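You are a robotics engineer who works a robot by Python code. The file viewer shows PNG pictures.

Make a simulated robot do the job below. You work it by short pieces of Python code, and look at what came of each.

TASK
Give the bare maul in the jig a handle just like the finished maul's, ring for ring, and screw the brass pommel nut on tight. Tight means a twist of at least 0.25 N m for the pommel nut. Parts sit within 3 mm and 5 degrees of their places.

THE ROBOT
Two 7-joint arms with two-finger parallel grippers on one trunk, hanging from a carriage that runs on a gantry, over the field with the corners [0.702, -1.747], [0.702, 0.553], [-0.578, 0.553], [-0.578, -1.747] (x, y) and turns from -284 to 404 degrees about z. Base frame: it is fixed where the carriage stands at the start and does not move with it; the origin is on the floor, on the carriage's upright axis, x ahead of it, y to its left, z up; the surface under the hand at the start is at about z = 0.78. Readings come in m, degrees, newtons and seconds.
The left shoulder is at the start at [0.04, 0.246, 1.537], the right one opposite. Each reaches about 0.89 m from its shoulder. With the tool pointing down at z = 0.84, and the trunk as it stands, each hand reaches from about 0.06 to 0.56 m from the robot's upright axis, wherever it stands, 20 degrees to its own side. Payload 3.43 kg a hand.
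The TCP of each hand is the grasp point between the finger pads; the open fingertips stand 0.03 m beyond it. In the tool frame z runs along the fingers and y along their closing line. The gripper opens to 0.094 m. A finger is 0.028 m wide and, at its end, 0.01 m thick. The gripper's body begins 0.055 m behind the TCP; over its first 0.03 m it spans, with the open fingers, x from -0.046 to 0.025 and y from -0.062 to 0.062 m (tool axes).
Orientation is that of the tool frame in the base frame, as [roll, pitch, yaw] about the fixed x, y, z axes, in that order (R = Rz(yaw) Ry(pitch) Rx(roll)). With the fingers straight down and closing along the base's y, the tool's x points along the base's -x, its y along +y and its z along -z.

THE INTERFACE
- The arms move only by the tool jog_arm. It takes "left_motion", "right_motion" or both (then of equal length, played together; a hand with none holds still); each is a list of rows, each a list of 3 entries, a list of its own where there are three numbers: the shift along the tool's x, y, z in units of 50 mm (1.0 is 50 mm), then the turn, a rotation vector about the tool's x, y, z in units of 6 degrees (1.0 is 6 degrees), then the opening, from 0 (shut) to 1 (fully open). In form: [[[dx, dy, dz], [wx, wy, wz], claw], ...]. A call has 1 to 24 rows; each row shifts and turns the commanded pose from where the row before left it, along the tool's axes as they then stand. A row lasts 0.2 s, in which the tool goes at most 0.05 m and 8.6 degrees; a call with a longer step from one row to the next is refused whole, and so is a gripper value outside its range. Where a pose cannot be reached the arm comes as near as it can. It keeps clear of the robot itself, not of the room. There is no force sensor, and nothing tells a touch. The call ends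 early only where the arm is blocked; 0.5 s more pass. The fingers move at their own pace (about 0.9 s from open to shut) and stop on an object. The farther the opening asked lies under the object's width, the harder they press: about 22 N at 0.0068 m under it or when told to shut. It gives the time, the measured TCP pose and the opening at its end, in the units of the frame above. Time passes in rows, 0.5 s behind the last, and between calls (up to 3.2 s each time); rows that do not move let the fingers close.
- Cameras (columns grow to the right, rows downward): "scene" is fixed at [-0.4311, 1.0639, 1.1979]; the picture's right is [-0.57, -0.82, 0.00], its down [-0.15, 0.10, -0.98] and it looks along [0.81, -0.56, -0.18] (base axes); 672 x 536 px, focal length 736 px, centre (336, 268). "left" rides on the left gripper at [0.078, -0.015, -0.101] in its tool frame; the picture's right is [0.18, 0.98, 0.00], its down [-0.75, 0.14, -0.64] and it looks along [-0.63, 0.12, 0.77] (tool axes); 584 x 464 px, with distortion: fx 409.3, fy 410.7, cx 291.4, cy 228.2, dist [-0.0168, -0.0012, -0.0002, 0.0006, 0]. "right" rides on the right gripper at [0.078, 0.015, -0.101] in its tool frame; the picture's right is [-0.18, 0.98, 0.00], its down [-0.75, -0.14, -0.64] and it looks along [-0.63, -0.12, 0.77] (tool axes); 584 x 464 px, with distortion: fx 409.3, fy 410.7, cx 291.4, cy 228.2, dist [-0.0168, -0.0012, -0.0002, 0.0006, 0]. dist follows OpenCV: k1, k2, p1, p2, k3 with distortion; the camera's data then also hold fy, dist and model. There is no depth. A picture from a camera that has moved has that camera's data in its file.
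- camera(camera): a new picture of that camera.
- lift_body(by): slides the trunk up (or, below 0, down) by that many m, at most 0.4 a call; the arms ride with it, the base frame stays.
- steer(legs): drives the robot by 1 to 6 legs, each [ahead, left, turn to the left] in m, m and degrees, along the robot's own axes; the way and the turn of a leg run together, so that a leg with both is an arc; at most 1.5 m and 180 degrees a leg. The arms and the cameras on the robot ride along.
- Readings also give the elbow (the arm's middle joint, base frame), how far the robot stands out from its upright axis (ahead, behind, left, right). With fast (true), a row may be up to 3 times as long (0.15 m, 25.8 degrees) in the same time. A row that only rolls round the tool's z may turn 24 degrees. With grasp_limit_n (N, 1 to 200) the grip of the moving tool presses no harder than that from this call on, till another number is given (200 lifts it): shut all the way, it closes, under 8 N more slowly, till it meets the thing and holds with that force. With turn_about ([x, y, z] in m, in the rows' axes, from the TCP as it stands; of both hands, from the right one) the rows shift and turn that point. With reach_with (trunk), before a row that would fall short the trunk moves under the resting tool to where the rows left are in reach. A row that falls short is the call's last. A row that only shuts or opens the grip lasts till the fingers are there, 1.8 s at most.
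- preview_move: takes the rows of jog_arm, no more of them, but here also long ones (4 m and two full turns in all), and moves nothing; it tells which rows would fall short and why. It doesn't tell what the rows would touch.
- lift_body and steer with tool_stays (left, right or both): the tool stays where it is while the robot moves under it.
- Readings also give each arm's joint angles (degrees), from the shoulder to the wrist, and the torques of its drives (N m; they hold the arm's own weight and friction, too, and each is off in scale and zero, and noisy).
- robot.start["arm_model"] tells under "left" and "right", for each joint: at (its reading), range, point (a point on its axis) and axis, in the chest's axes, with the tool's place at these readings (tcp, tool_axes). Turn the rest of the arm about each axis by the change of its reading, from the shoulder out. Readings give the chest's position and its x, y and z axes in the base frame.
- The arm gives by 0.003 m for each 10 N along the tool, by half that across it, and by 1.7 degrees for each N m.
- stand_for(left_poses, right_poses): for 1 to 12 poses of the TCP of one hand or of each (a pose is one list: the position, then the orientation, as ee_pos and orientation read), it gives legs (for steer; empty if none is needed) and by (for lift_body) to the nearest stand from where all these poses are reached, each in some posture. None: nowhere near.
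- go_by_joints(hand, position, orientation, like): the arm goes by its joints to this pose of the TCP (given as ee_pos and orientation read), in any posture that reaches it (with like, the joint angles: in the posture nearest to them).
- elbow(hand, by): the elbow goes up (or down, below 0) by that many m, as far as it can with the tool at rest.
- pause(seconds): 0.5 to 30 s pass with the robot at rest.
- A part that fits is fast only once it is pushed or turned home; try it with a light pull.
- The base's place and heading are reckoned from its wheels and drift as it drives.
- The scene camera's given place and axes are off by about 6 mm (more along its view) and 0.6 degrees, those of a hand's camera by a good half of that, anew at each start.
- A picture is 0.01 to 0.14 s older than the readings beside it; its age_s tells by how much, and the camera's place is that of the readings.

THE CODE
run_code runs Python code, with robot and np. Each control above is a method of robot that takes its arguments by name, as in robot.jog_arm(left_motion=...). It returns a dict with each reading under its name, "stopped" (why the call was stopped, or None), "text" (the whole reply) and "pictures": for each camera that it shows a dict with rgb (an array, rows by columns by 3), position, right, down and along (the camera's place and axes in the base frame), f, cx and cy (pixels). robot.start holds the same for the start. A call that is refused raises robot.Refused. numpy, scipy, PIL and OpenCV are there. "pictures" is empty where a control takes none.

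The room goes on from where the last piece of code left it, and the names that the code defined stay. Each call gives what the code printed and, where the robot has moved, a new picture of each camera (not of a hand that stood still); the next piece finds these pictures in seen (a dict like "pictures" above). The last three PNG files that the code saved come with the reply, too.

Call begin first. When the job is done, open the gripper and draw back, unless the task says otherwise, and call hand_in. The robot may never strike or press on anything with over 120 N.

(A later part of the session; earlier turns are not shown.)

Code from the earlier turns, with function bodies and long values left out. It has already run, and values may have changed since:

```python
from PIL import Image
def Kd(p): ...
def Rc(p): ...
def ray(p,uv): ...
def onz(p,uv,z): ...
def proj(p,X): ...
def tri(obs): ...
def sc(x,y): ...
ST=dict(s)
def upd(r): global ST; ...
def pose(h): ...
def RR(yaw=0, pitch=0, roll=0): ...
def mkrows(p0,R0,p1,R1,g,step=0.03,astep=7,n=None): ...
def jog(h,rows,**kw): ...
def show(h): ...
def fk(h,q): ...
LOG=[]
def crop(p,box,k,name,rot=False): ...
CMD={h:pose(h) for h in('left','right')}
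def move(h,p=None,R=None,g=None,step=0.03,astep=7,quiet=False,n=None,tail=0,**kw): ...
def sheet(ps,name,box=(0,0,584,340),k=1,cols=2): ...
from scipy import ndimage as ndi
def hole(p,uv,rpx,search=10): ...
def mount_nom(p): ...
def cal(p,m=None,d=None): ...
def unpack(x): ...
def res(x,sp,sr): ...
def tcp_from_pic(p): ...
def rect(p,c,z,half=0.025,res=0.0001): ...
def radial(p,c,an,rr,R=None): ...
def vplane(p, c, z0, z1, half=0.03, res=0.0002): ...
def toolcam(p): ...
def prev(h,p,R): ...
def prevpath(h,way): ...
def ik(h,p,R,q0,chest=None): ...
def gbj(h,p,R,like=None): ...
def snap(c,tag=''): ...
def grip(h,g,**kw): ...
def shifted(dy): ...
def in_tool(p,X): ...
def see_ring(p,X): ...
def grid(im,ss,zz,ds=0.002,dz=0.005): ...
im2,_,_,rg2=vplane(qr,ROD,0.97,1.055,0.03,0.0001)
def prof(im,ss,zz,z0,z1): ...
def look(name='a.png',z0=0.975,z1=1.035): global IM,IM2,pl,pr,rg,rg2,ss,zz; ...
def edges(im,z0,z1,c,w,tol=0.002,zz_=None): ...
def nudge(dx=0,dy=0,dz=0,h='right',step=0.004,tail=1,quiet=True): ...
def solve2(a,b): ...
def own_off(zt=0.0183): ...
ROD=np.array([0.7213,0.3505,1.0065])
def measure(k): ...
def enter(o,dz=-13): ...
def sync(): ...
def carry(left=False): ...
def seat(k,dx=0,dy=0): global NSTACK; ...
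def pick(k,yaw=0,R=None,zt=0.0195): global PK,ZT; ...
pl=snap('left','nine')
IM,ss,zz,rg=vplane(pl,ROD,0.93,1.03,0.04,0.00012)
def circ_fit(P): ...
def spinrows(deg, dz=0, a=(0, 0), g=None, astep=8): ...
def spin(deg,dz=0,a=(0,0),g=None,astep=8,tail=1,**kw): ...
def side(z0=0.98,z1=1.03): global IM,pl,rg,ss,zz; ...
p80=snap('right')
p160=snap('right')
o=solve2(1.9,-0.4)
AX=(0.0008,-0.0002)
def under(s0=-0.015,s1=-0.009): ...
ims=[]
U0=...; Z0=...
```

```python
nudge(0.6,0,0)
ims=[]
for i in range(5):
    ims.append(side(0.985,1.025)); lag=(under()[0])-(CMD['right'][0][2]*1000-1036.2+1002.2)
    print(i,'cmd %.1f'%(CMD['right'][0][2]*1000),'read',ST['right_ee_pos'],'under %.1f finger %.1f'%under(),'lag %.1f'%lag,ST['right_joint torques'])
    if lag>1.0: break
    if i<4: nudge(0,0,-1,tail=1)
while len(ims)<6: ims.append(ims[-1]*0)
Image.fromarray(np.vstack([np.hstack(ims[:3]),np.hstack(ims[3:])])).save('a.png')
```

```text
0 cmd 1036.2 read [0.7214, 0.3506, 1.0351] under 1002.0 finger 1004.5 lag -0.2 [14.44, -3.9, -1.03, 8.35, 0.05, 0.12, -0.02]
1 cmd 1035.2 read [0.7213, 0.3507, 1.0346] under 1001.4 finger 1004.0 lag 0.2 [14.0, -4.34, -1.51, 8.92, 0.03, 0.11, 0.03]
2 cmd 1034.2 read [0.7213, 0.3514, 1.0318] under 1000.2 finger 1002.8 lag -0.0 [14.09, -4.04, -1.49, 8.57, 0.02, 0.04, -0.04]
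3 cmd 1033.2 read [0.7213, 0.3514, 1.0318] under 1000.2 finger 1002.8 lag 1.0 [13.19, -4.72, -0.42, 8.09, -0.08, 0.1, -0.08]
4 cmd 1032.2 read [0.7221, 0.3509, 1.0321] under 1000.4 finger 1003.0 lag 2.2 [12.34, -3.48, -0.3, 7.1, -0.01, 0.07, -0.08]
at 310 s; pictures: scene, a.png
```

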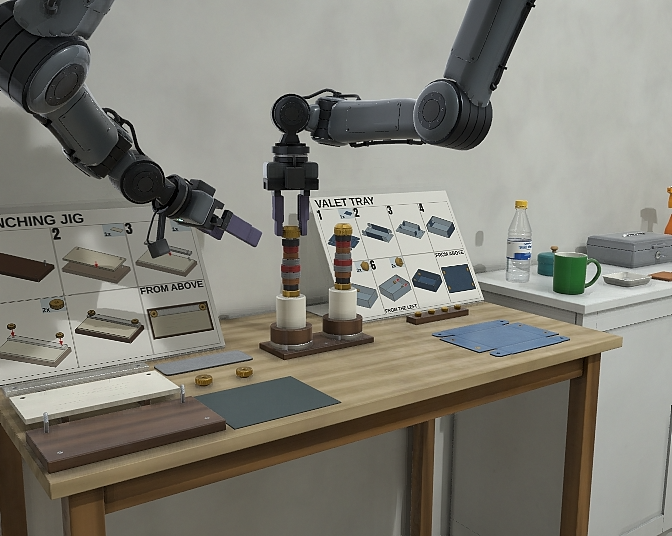

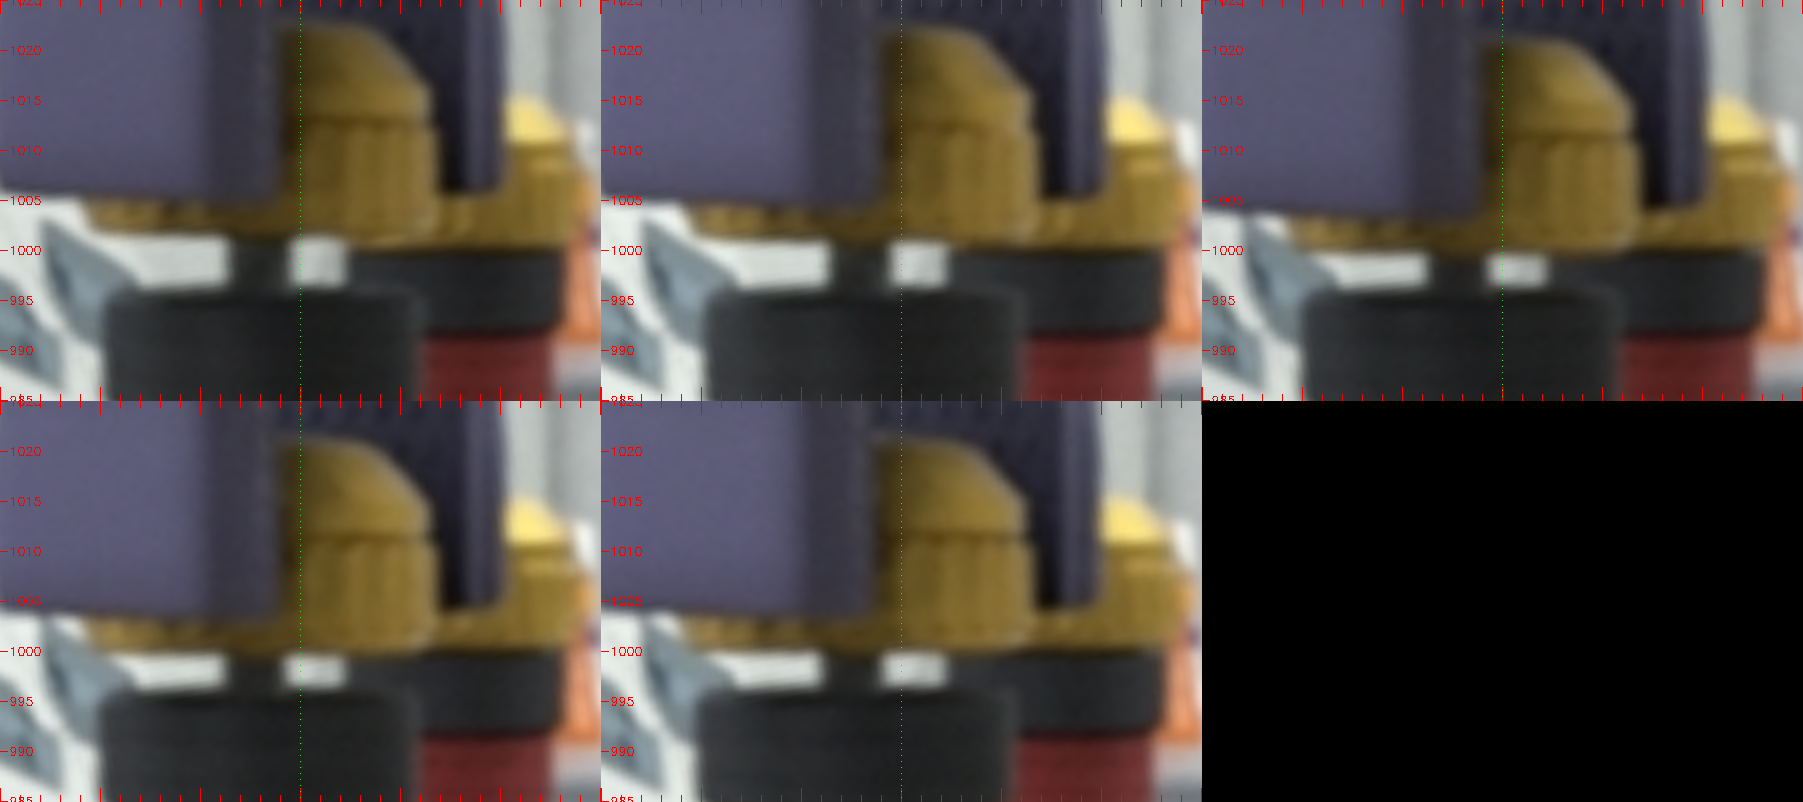

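```python
nudge(-0.5,0,0.7)
ims=[side(0.985,1.025)]
for i in range(4):
    spin(80,-0.35,AX); ims.append(side(0.985,1.025)); print(i,'cmd %.1f'%(CMD['right'][0][2]*1000),'under %.1f %.1f'%under(-0.010,-0.006))
    if abs(ST['right_joint torques'][6])>0.35: break
while len(ims)<6: ims.append(ims[-1]*0)
Image.fromarray(np.vstack([np.hstack(ims[:3]),np.hstack(ims[3:])])).save('a.png')
```

```text
pos [0.7225, 0.351, 1.0323] ori [179.9, 0.1, -100.2] gap 0.0344 q [9.5, -5.1, -11.6, 86.5, -22.3, -97.5, -44.8] tq [12.26, -3.84, 0.27, 7.55, 0.12, -0.14, -0.09]
0 cmd 1032.6 under 1000.0 1019.9
pos [0.722, 0.3497, 1.0317] ori [179.7, 0.0, -179.8] gap 0.0344 q [9.8, -2.3, -21.2, 87.2, 13.3, -97.2, 8.5] tq [11.5, -3.51, 0.71, 7.77, 0.08, -0.16, -0.07]
1 cmd 1032.2 under 999.7 1002.5
pos [0.7218, 0.3497, 1.0313] ori [179.9, 0.0, 99.7] gap 0.0344 q [14.1, -1.1, -30.8, 82.8, 49.3, -98.3, 61.9] tq [14.04, -4.64, 1.16, 8.03, 0.12, 0.01, 0.04]
2 cmd 1031.9 under 999.2 1019.3
pos [0.7214, 0.3504, 1.0313] ori [180.0, 0.1, 19.8] gap 0.0344 q [18.1, -1.4, -35.7, 77.6, 70.2, -99.9, 125.4] tq [14.94, -4.93, 2.26, 8.52, 0.08, 0.29, -0.09]
3 cmd 1031.5 under 998.8 1001.6
at 320 s; pictures: scene, right, a.png
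```

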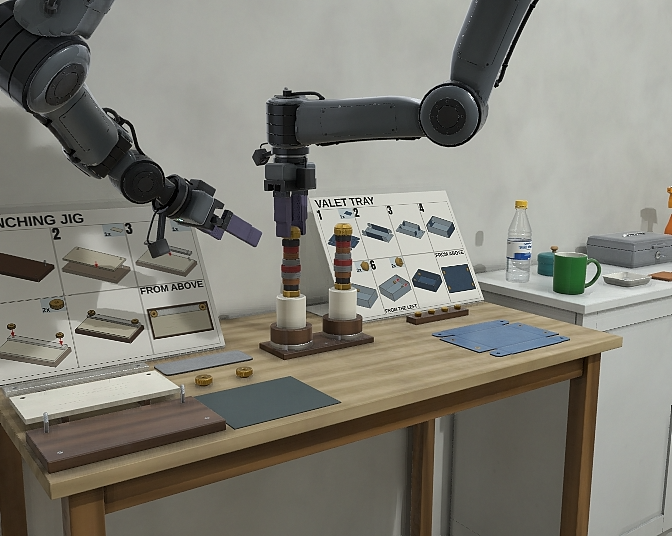

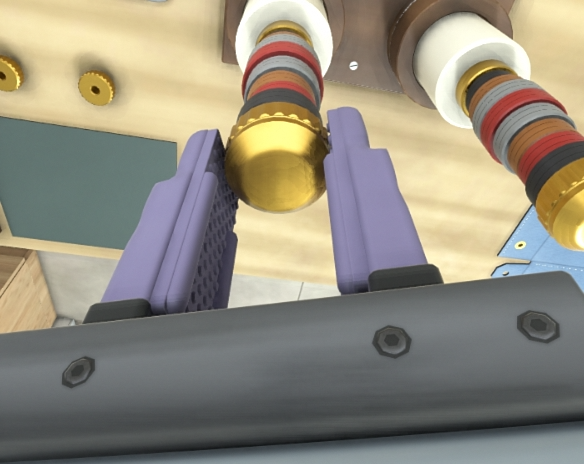

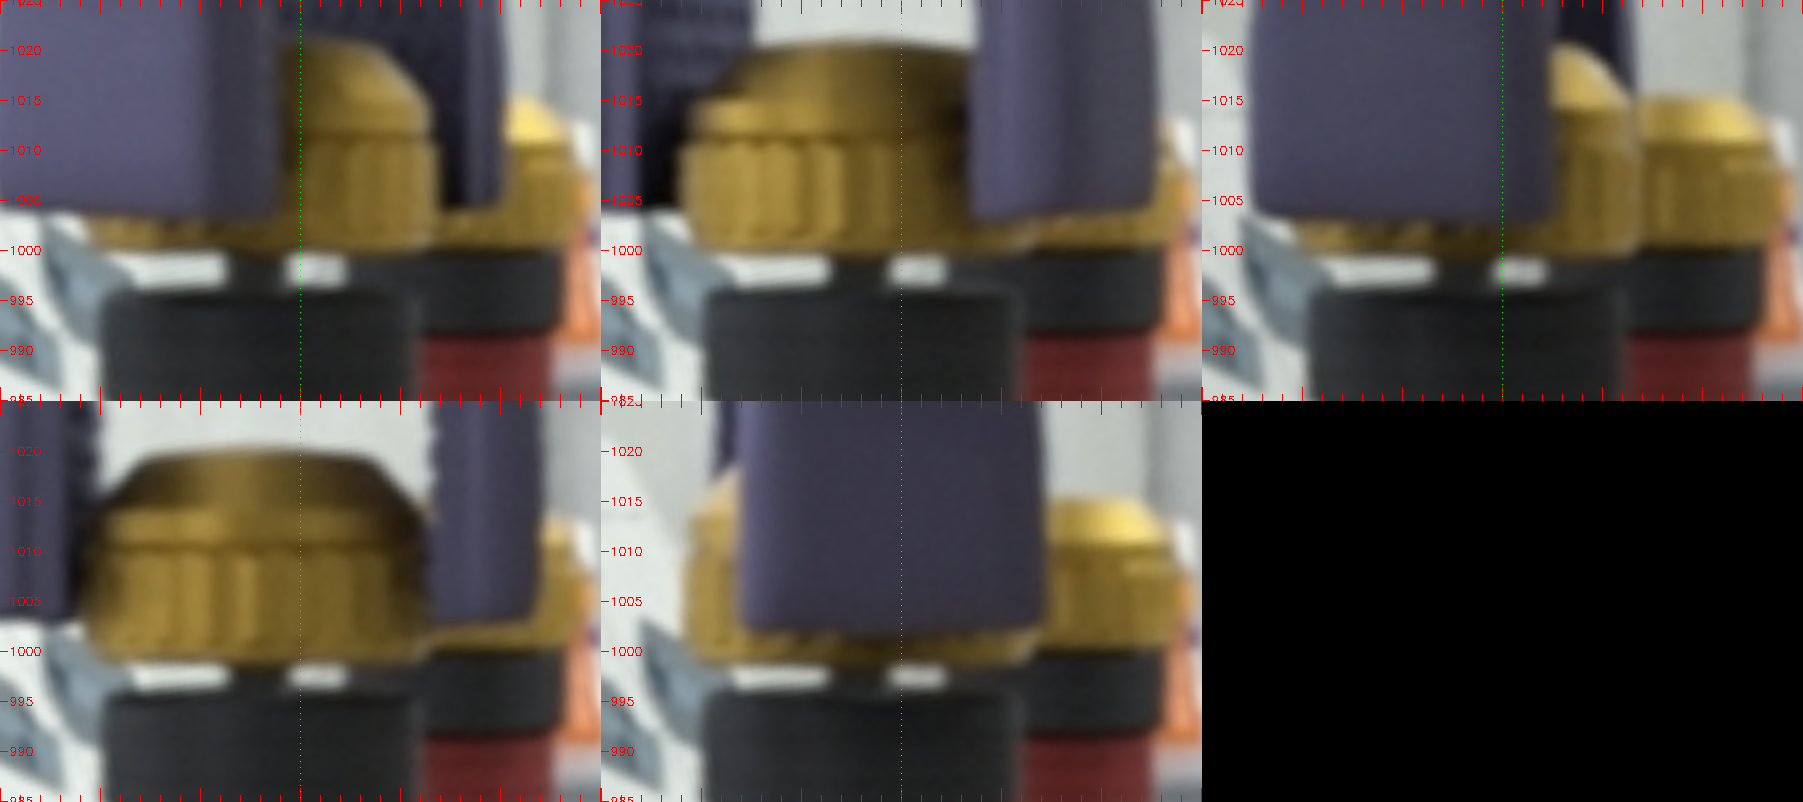

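```python
nudge(0,0,1.0)
print(grip('right',0.56)); ims=[side(0.985,1.025)]
spin(-320,0,AX); ims.append(side(0.985,1.025))
print(grip('right',0.0,grasp_limit_n=20)); ims.append(side(0.985,1.025)); print(ST['right_joint torques'])
for i in range(3):
    spin(106.67,-0.45,AX); ims.append(side(0.985,1.025)); print(i,'cmd %.1f'%(CMD['right'][0][2]*1000),'under %.1f %.1f'%under(-0.010,-0.006))
    if abs(ST['right_joint torques'][6])>0.3: break
while len(ims)<6: ims.append(ims[-1]*0)
Image.fromarray(np.vstack([np.hstack(ims[:3]),np.hstack(ims[3:])])).save('a.png')
```

```text
0.0523
pos [0.7215, 0.3519, 1.032] ori [-179.9, -0.2, -20.1] gap 0.0523 q [14.9, -9.2, -0.2, 78.7, -67.7, -99.6, -89.5] tq [14.84, -3.84, -1.12, 7.87, 0.02, 0.09, -0.01]
0.0348
[14.7, -5.09, -1.1, 8.36, -0.04, 0.0, -0.15]
pos [0.7221, 0.3515, 1.0317] ori [179.9, 0.0, -126.8] gap 0.0348 q [9.6, -4.8, -12.4, 86.5, -19.8, -97.4, -20.1] tq [14.02, -4.2, 0.15, 8.9, 0.14, 0.12, 0.01]
0 cmd 1032.1 under 998.4 1019.1
pos [0.7222, 0.349, 1.0314] ori [179.9, -0.4, 126.4] gap 0.0348 q [11.1, -1.6, -25.1, 85.9, 28.6, -97.5, 50.6] tq [15.52, -5.51, 0.86, 10.87, -0.07, 0.13, -0.04]
1 cmd 1031.6 under 998.6 1018.4
pos [0.7207, 0.3493, 1.0322] ori [-179.9, -0.1, 19.8] gap 0.0344 q [17.6, -1.2, -35.2, 78.6, 68.6, -99.8, 126.6] tq [16.92, -5.58, 1.18, 9.01, 0.05, -0.15, 0.01]
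2 cmd 1031.2 under 997.8 1002.3
at 342 s; pictures: scene, a.png
```

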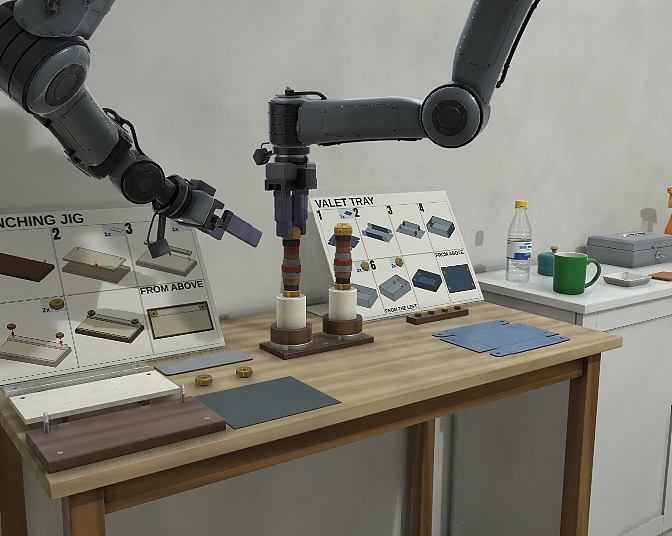

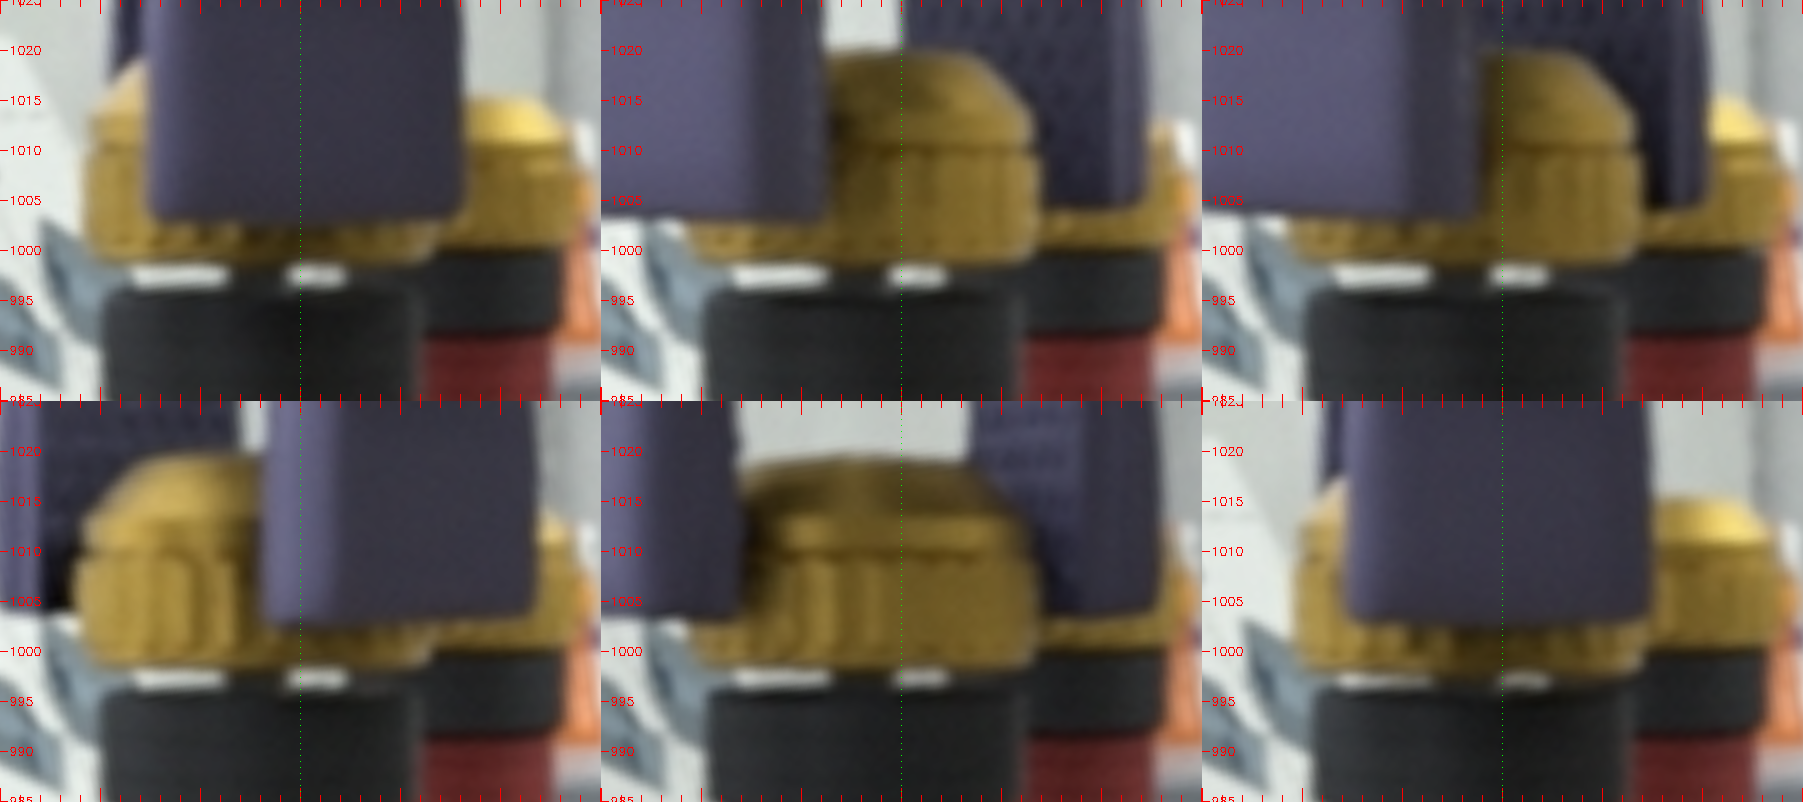

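```python
print(grip('right',0.56)); ims=[side(0.985,1.025)]; show('right')
spin(-320,-2.0,AX); ims.append(side(0.985,1.025))
p=snap('right'); print('tcp',p['tcp'])
print(grip('right',0.0,grasp_limit_n=20)); ims.append(side(0.985,1.025)); print(ST['right_joint torques'])
TURN=0; own=[snap('right')]
for i in range(8):
    spin(40,-0.17,AX); TURN+=40; own.append(snap('right'))
    if abs(ST['right_joint torques'][6])>0.2: break
    if i in(2,5): ims.append(side(0.985,1.025))
ims.append(side(0.985,1.025)); print('TURN',TURN)
while len(ims)<6: ims.append(ims[-1]*0)
Image.fromarray(np.vstack([np.hstack(ims[:3]),np.hstack(ims[3:6])])).save('a.png')
sheet(own,'b.png',(215,0,345,220),2.5,5)
```

```text
0.0523
right t 343.9 pos [0.7206, 0.3494, 1.0319] ori [-179.9, -0.1, 19.8] gap 0.0523 q [17.6, -1.2, -35.2, 78.5, 68.7, -99.8, 126.5]
pos [0.7205, 0.3515, 1.029] ori [-179.8, -0.2, -20.0] gap 0.0523 q [15.2, -8.8, -0.5, 78.1, -68.8, -98.9, -88.2] tq [14.07, -4.78, -0.63, 8.88, -0.05, -0.06, -0.06]
tcp [0.7207 0.3503 1.0293]
0.0349
[14.67, -3.75, -0.95, 8.76, -0.05, 0.02, -0.14]
pos [0.721, 0.352, 1.029] ori [-180.0, -0.2, -59.8] gap 0.0349 q [12.2, -7.2, -4.9, 82.2, -50.9, -97.8, -62.8] tq [13.45, -3.21, -0.75, 8.55, 0.1, -0.12, -0.03]
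pos [0.7224, 0.3508, 1.0292] ori [-179.8, 0.0, -100.1] gap 0.0349 q [10.2, -5.7, -9.2, 85.1, -32.6, -97.2, -36.8] tq [14.85, -3.87, -0.78, 9.5, -0.03, 0.0, -0.02]
pos [0.7222, 0.3509, 1.029] ori [-179.8, 0.1, -140.2] gap 0.0349 q [9.2, -4.1, -14.2, 86.7, -14.4, -96.8, -10.4] tq [14.76, -5.09, -0.01, 11.45, 0.02, -0.13, -0.07]
pos [0.7222, 0.3508, 1.029] ori [-180.0, 0.1, 179.8] gap 0.0351 q [9.4, -2.7, -19.1, 87.1, 3.8, -96.7, 16.2] tq [16.24, -5.24, 0.81, 10.87, 0.0, 0.0, -0.12]
pos [0.7225, 0.3492, 1.0295] ori [179.9, -0.2, 140.1] gap 0.0351 q [10.4, -1.9, -23.5, 86.2, 21.8, -97.0, 42.2] tq [15.84, -4.8, 0.74, 11.03, 0.05, -0.01, 0.01]
pos [0.7223, 0.3492, 1.0296] ori [-179.9, -0.1, 99.7] gap 0.035 q [12.5, -1.4, -28.2, 84.1, 40.2, -97.5, 68.7] tq [15.12, -5.71, 1.44, 11.54, 0.07, 0.04, -0.1]
pos [0.7206, 0.3498, 1.0292] ori [180.0, -0.3, 59.9] gap 0.035 q [15.2, -1.5, -32.2, 80.8, 58.3, -98.1, 94.2] tq [16.9, -6.24, 0.99, 10.58, 0.0, -0.01, -0.05]
pos [0.7203, 0.3502, 1.03] ori [-180.0, -0.1, 19.8] gap 0.035 q [17.3, -1.8, -34.6, 78.0, 68.8, -99.0, 125.9] tq [16.92, -5.99, 1.59, 10.52, 0.07, 0.02, 0.0]
TURN 320
at 365 s; pictures: scene, a.png, b.png
```

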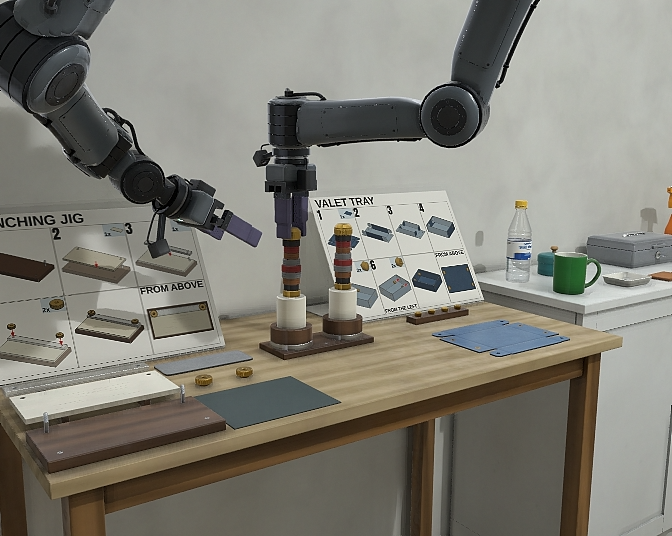

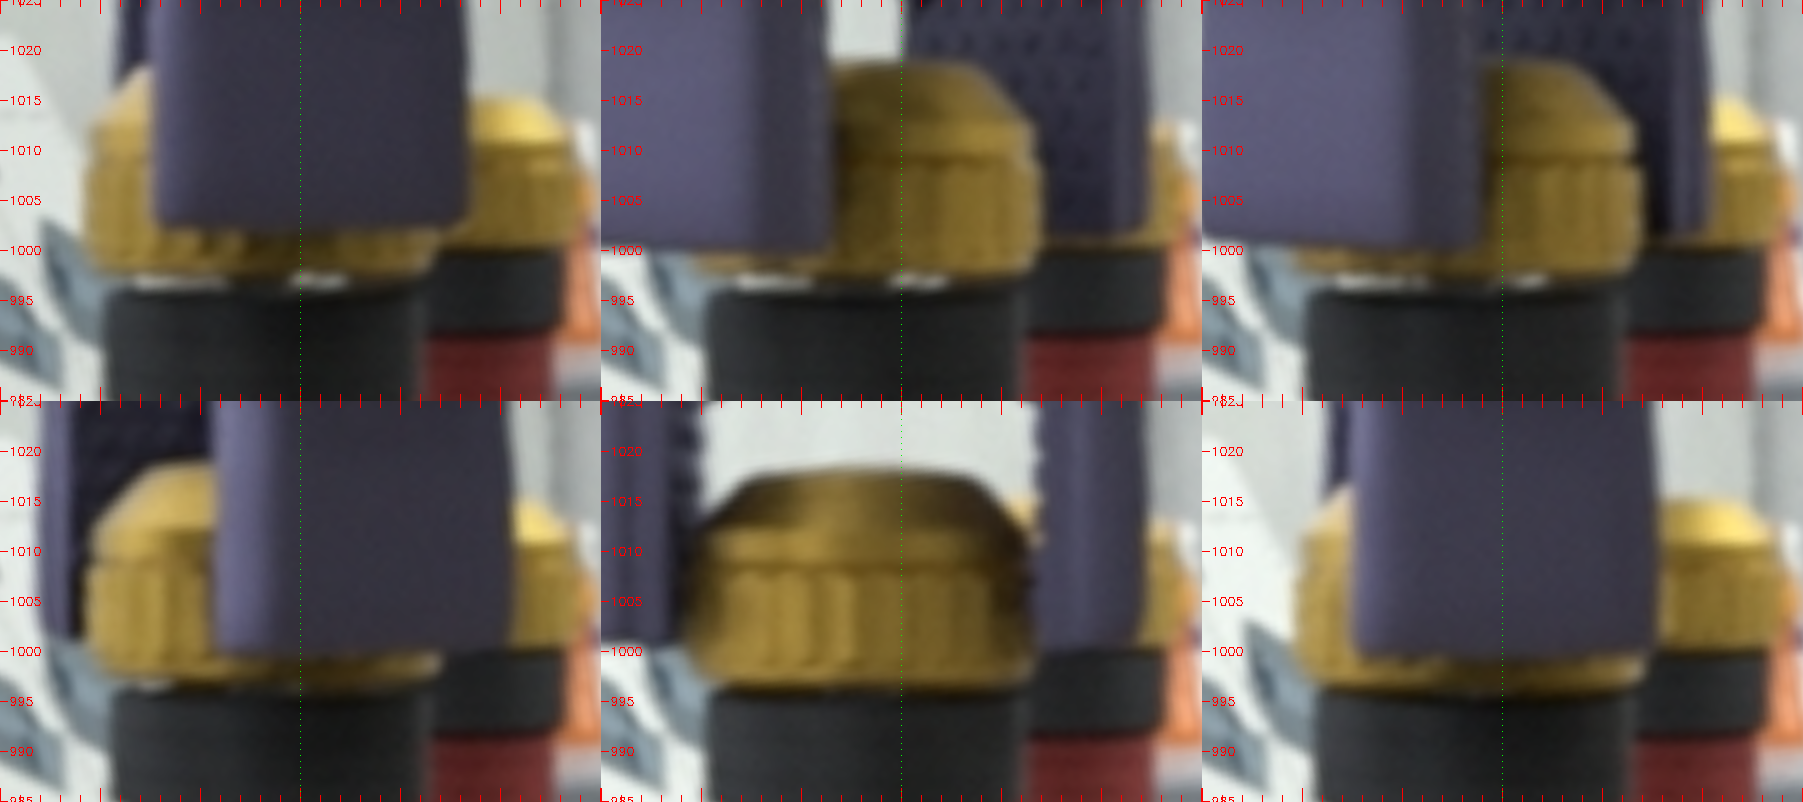

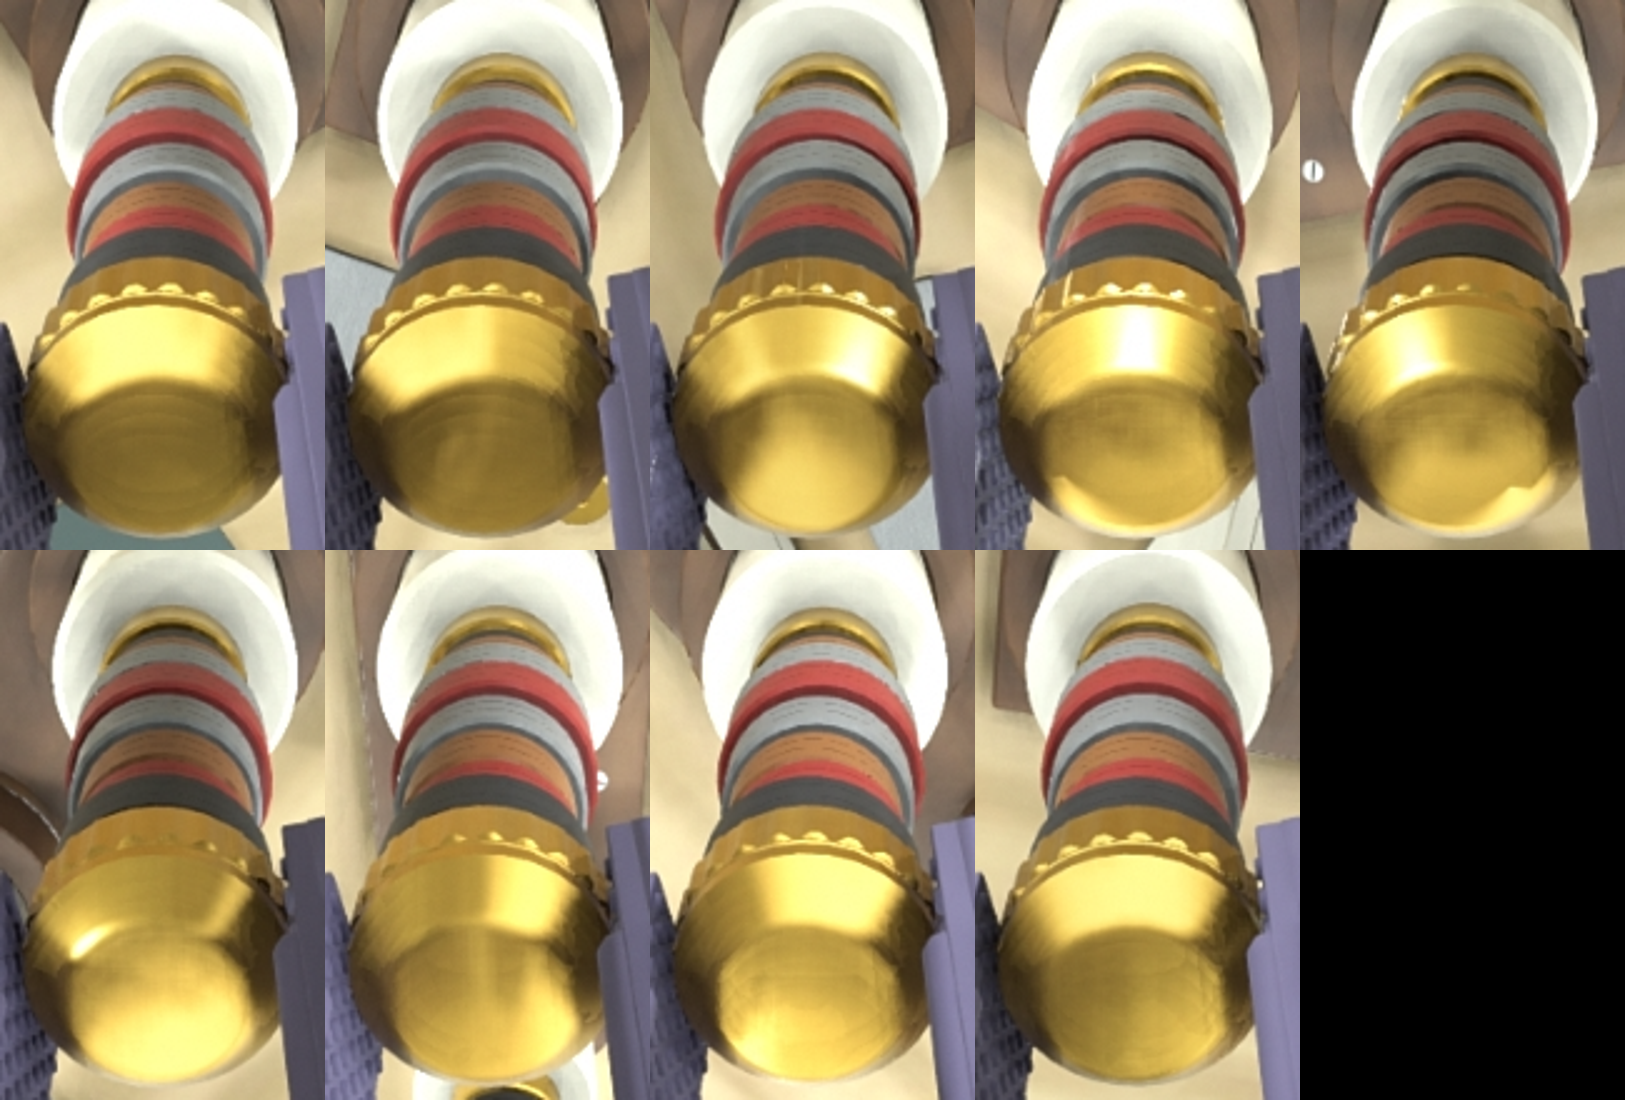

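```python
print(grip('right',0.56)); ims=[side(0.985,1.025)]
spin(-240,-0.3,AX); ims.append(side(0.985,1.025))
print(grip('right',0.0,grasp_limit_n=22)); ims.append(side(0.985,1.025)); print(ST['right_joint torques'])
TURN=0; own=[snap('right')]
for i in range(16):
    spin(15,-0.06,AX); TURN+=15; own.append(snap('right'))
    if abs(ST['right_joint torques'][6])>0.25: break
ims.append(side(0.985,1.025)); print('TURN',TURN)
while len(ims)<6: ims.append(ims[-1]*0)
Image.fromarray(np.vstack([np.hstack(ims[:3]),np.hstack(ims[3:6])])).save('a.png')
sheet(own[-10:],'b.png',(215,0,345,220),2.5,5)
```

```text
0.0526
pos [0.7221, 0.3508, 1.0297] ori [-179.9, 0.3, -99.9] gap 0.0526 q [10.7, -6.2, -7.7, 84.4, -38.2, -97.2, -32.8] tq [14.43, -5.05, -0.38, 8.68, -0.01, -0.08, -0.09]
0.036
[13.77, -3.9, -0.43, 9.14, 0.06, 0.15, -0.06]
pos [0.7217, 0.3509, 1.0296] ori [-179.7, 0.0, -115.0] gap 0.036 q [10.1, -5.4, -9.9, 85.3, -31.1, -97.1, -22.7] tq [12.71, -4.67, -0.23, 8.77, 0.08, -0.04, -0.04]
pos [0.7213, 0.352, 1.0298] ori [-179.7, -0.2, -130.1] gap 0.036 q [9.9, -4.8, -12.0, 85.8, -24.1, -97.1, -12.8] tq [13.67, -4.96, -0.3, 8.6, 0.03, 0.12, -0.05]
pos [0.7225, 0.3503, 1.0303] ori [-179.7, 0.1, -145.0] gap 0.036 q [9.4, -4.3, -13.5, 86.5, -17.4, -96.7, -3.2] tq [12.59, -4.04, 0.0, 9.45, 0.02, 0.26, -0.09]
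pos [0.7228, 0.3504, 1.0303] ori [-179.9, 0.1, -159.8] gap 0.036 q [9.4, -3.7, -15.5, 86.7, -10.5, -96.7, 6.7] tq [13.42, -5.34, 0.2, 9.11, 0.04, 0.16, -0.04]
pos [0.7226, 0.3498, 1.0302] ori [-180.0, 0.1, -175.1] gap 0.036 q [9.3, -3.2, -17.1, 87.0, -3.6, -96.8, 16.5] tq [15.5, -4.78, -0.22, 11.18, 0.03, -0.09, -0.03]
pos [0.7227, 0.3499, 1.0309] ori [179.9, 0.1, 170.1] gap 0.036 q [9.5, -2.8, -18.7, 86.9, 3.3, -96.8, 26.2] tq [16.36, -4.96, 0.67, 11.49, 0.13, 0.07, -0.01]
pos [0.7223, 0.3496, 1.0308] ori [-179.9, 0.0, 154.8] gap 0.036 q [9.7, -2.4, -20.5, 86.8, 10.2, -96.8, 36.2] tq [15.28, -4.59, 0.31, 11.67, 0.07, -0.02, -0.01]
pos [0.7226, 0.3496, 1.0308] ori [-179.9, -0.1, 140.0] gap 0.036 q [10.2, -2.0, -22.4, 86.4, 17.0, -97.0, 46.0] tq [14.1, -4.18, 0.49, 10.87, -0.1, 0.22, -0.09]
pos [0.7215, 0.3492, 1.0305] ori [180.0, -0.1, 125.1] gap 0.036 q [10.7, -1.7, -24.3, 86.0, 23.9, -97.0, 55.9] tq [16.35, -5.35, 0.39, 11.01, -0.02, -0.15, 0.03]
pos [0.7217, 0.3492, 1.0305] ori [-179.9, -0.1, 110.0] gap 0.036 q [11.5, -1.5, -26.0, 85.1, 30.8, -97.3, 65.8] tq [15.47, -5.36, 0.7, 11.78, 0.1, 0.16, 0.0]
pos [0.722, 0.3496, 1.0305] ori [-179.7, -0.1, 94.8] gap 0.036 q [12.5, -1.5, -27.6, 84.1, 37.6, -97.6, 75.5] tq [16.65, -5.21, 0.44, 11.16, 0.06, -0.01, -0.01]
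pos [0.7216, 0.3489, 1.0305] ori [-179.8, 0.0, 79.9] gap 0.036 q [13.3, -1.3, -29.3, 83.1, 44.5, -97.8, 85.1] tq [16.58, -5.84, 1.33, 10.77, 0.1, 0.06, -0.02]
pos [0.7218, 0.3493, 1.0305] ori [-179.6, 0.1, 64.9] gap 0.036 q [14.5, -1.4, -30.8, 81.7, 51.3, -98.2, 94.8] tq [17.14, -5.51, 1.27, 10.61, 0.06, 0.16, 0.0]
pos [0.7211, 0.3489, 1.0305] ori [-179.8, 0.0, 49.8] gap 0.036 q [15.5, -1.4, -32.4, 80.6, 58.2, -98.4, 104.3] tq [16.92, -5.78, 1.03, 10.41, 0.08, -0.05, 0.02]
pos [0.7211, 0.3498, 1.0295] ori [180.0, 0.1, 34.8] gap 0.036 q [16.2, -1.4, -33.3, 79.8, 60.9, -98.8, 117.6] tq [18.18, -6.55, 2.04, 11.13, 0.02, 0.14, -0.09]
pos [0.7199, 0.3497, 1.0294] ori [-179.9, 0.1, 20.0] gap 0.036 q [17.3, -1.5, -34.7, 78.4, 67.7, -99.4, 126.8] tq [18.59, -5.54, 1.37, 11.19, 0.03, -0.17, -0.02]
TURN 240
at 388 s; pictures: scene, a.png, b.png
```

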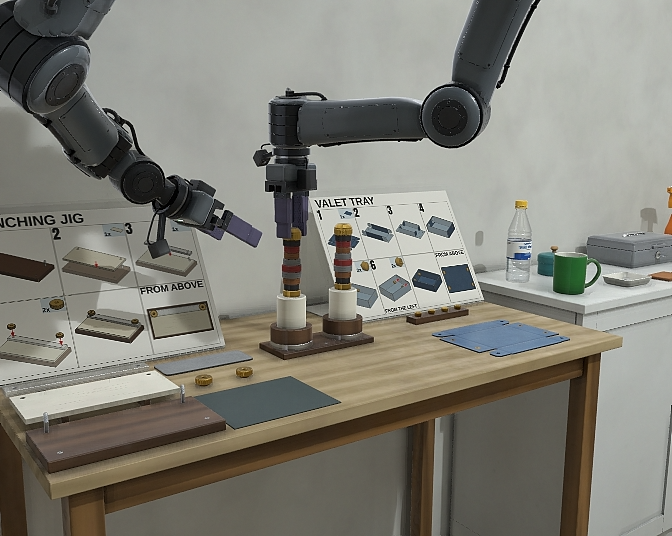

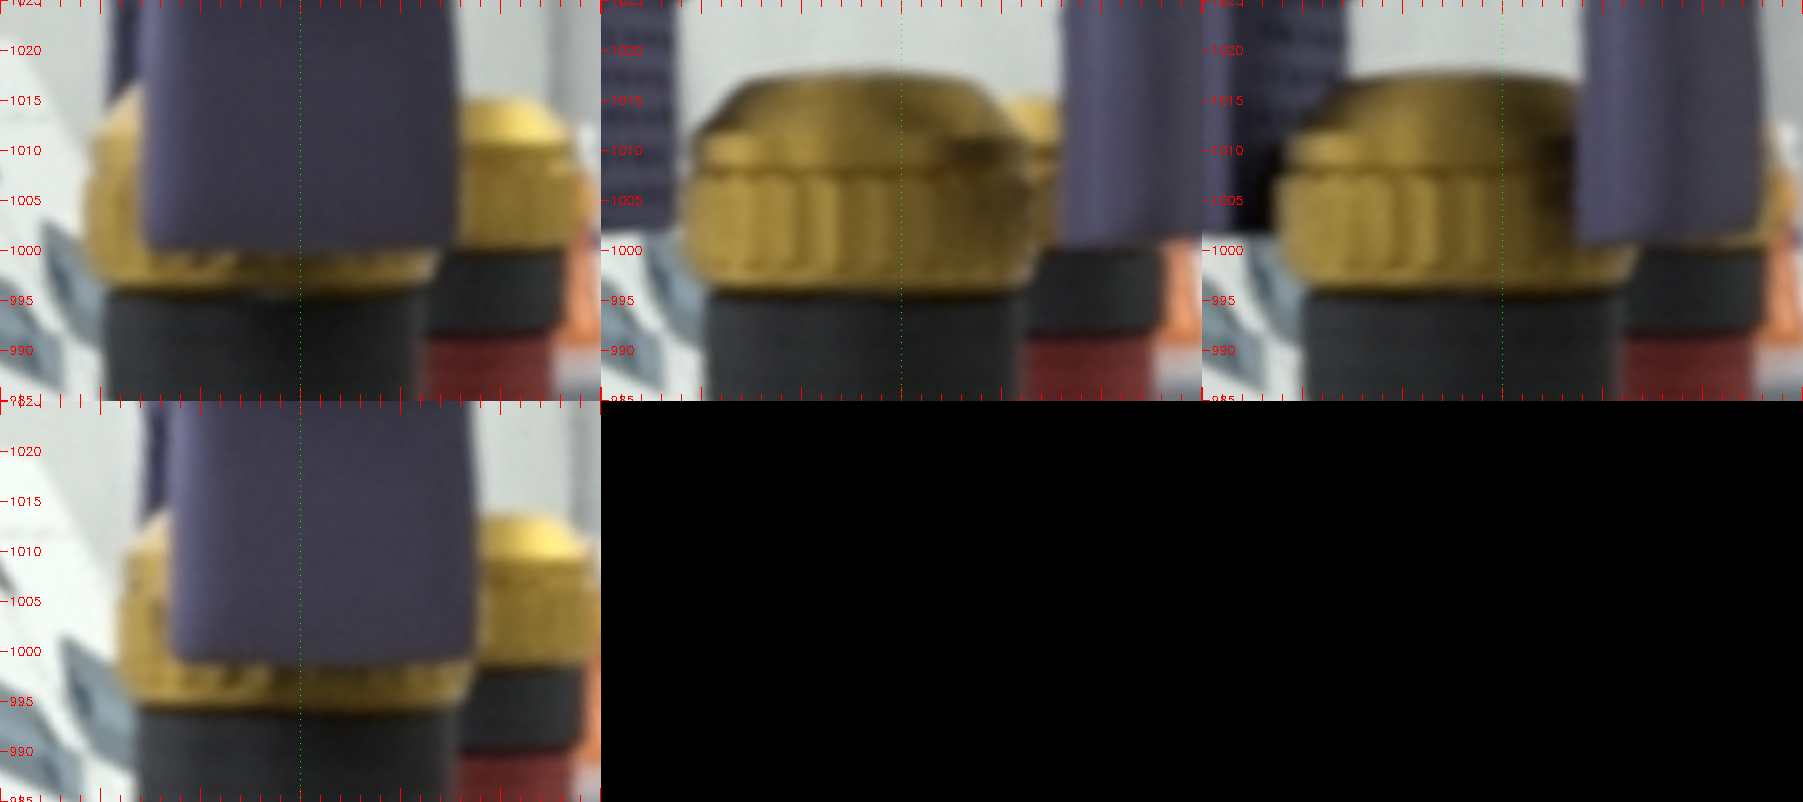

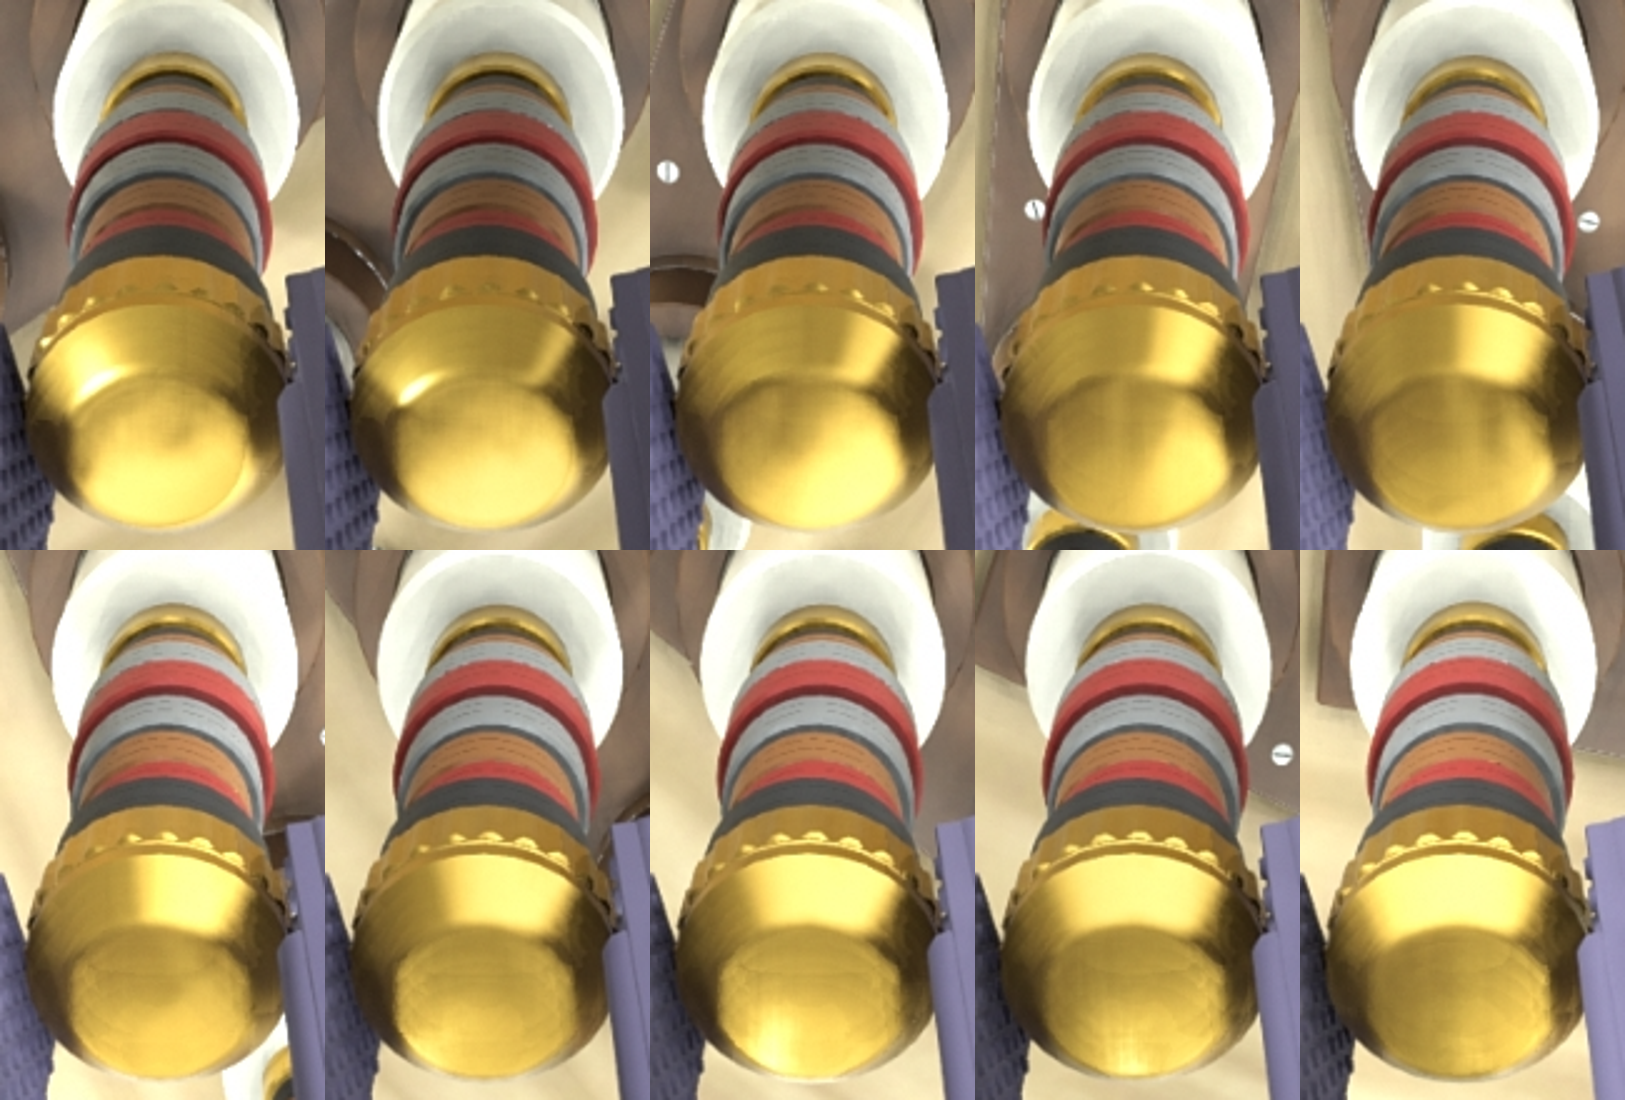

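```python
print(grip('right',0.56))
nudge(0,0,30,step=0.01)
spin(-160,0)
move('right',[0.63,0.35,1.05],RR(0),quiet=True,tail=1); sync()
move('right',[0.60,0.33,0.93],RR(0,pitch=-15),g=1.0,quiet=True)
move('right',[0.615,0.335,0.875],RR(0,pitch=-25),tail=2)
pj=snap('right','jig'); crop(pj,(100,40,500,300),3,'a.png',True)
old=[p for p in LOG if p['tag'] in('v1','lifted','top0','v6')]
print([(p['i'],p['tag']) for p in old])
sheet([old[0],old[1],old[2],old[4]],'b.png',(100,0,460,320),2)
```

```text
0.0529
pos [0.7193, 0.3489, 1.0588] ori [-179.9, 0.2, -179.7] gap 0.0529 q [9.2, -3.2, -17.5, 91.8, -1.7, -101.4, 19.7] tq [12.13, -4.8, -0.02, 8.97, -0.06, -0.01, -0.05]
right t 399.0 pos [0.6155, 0.3359, 0.8777] ori [-179.9, 25.2, 179.8] gap 0.0936 q [-5.5, 16.7, -45.3, 84.1, 17.5, -50.0, 33.6]
   err mm [0.5 0.9 2.7] deg [-0.0909 -0.1998 -0.2424] chest [0.254, 0.4514, 1.5374]
[(0, 'top0'), (3, 'v1'), (8, 'v6'), (21, 'lifted'), (39, 'lifted'), (57, 'lifted'), (74, 'lifted'), (92, 'lifted'), (110, 'lifted'), (130, 'lifted'), (149, 'lifted'), (168, 'lifted')]
at 399 s; pictures: scene, right, a.png, b.png
```

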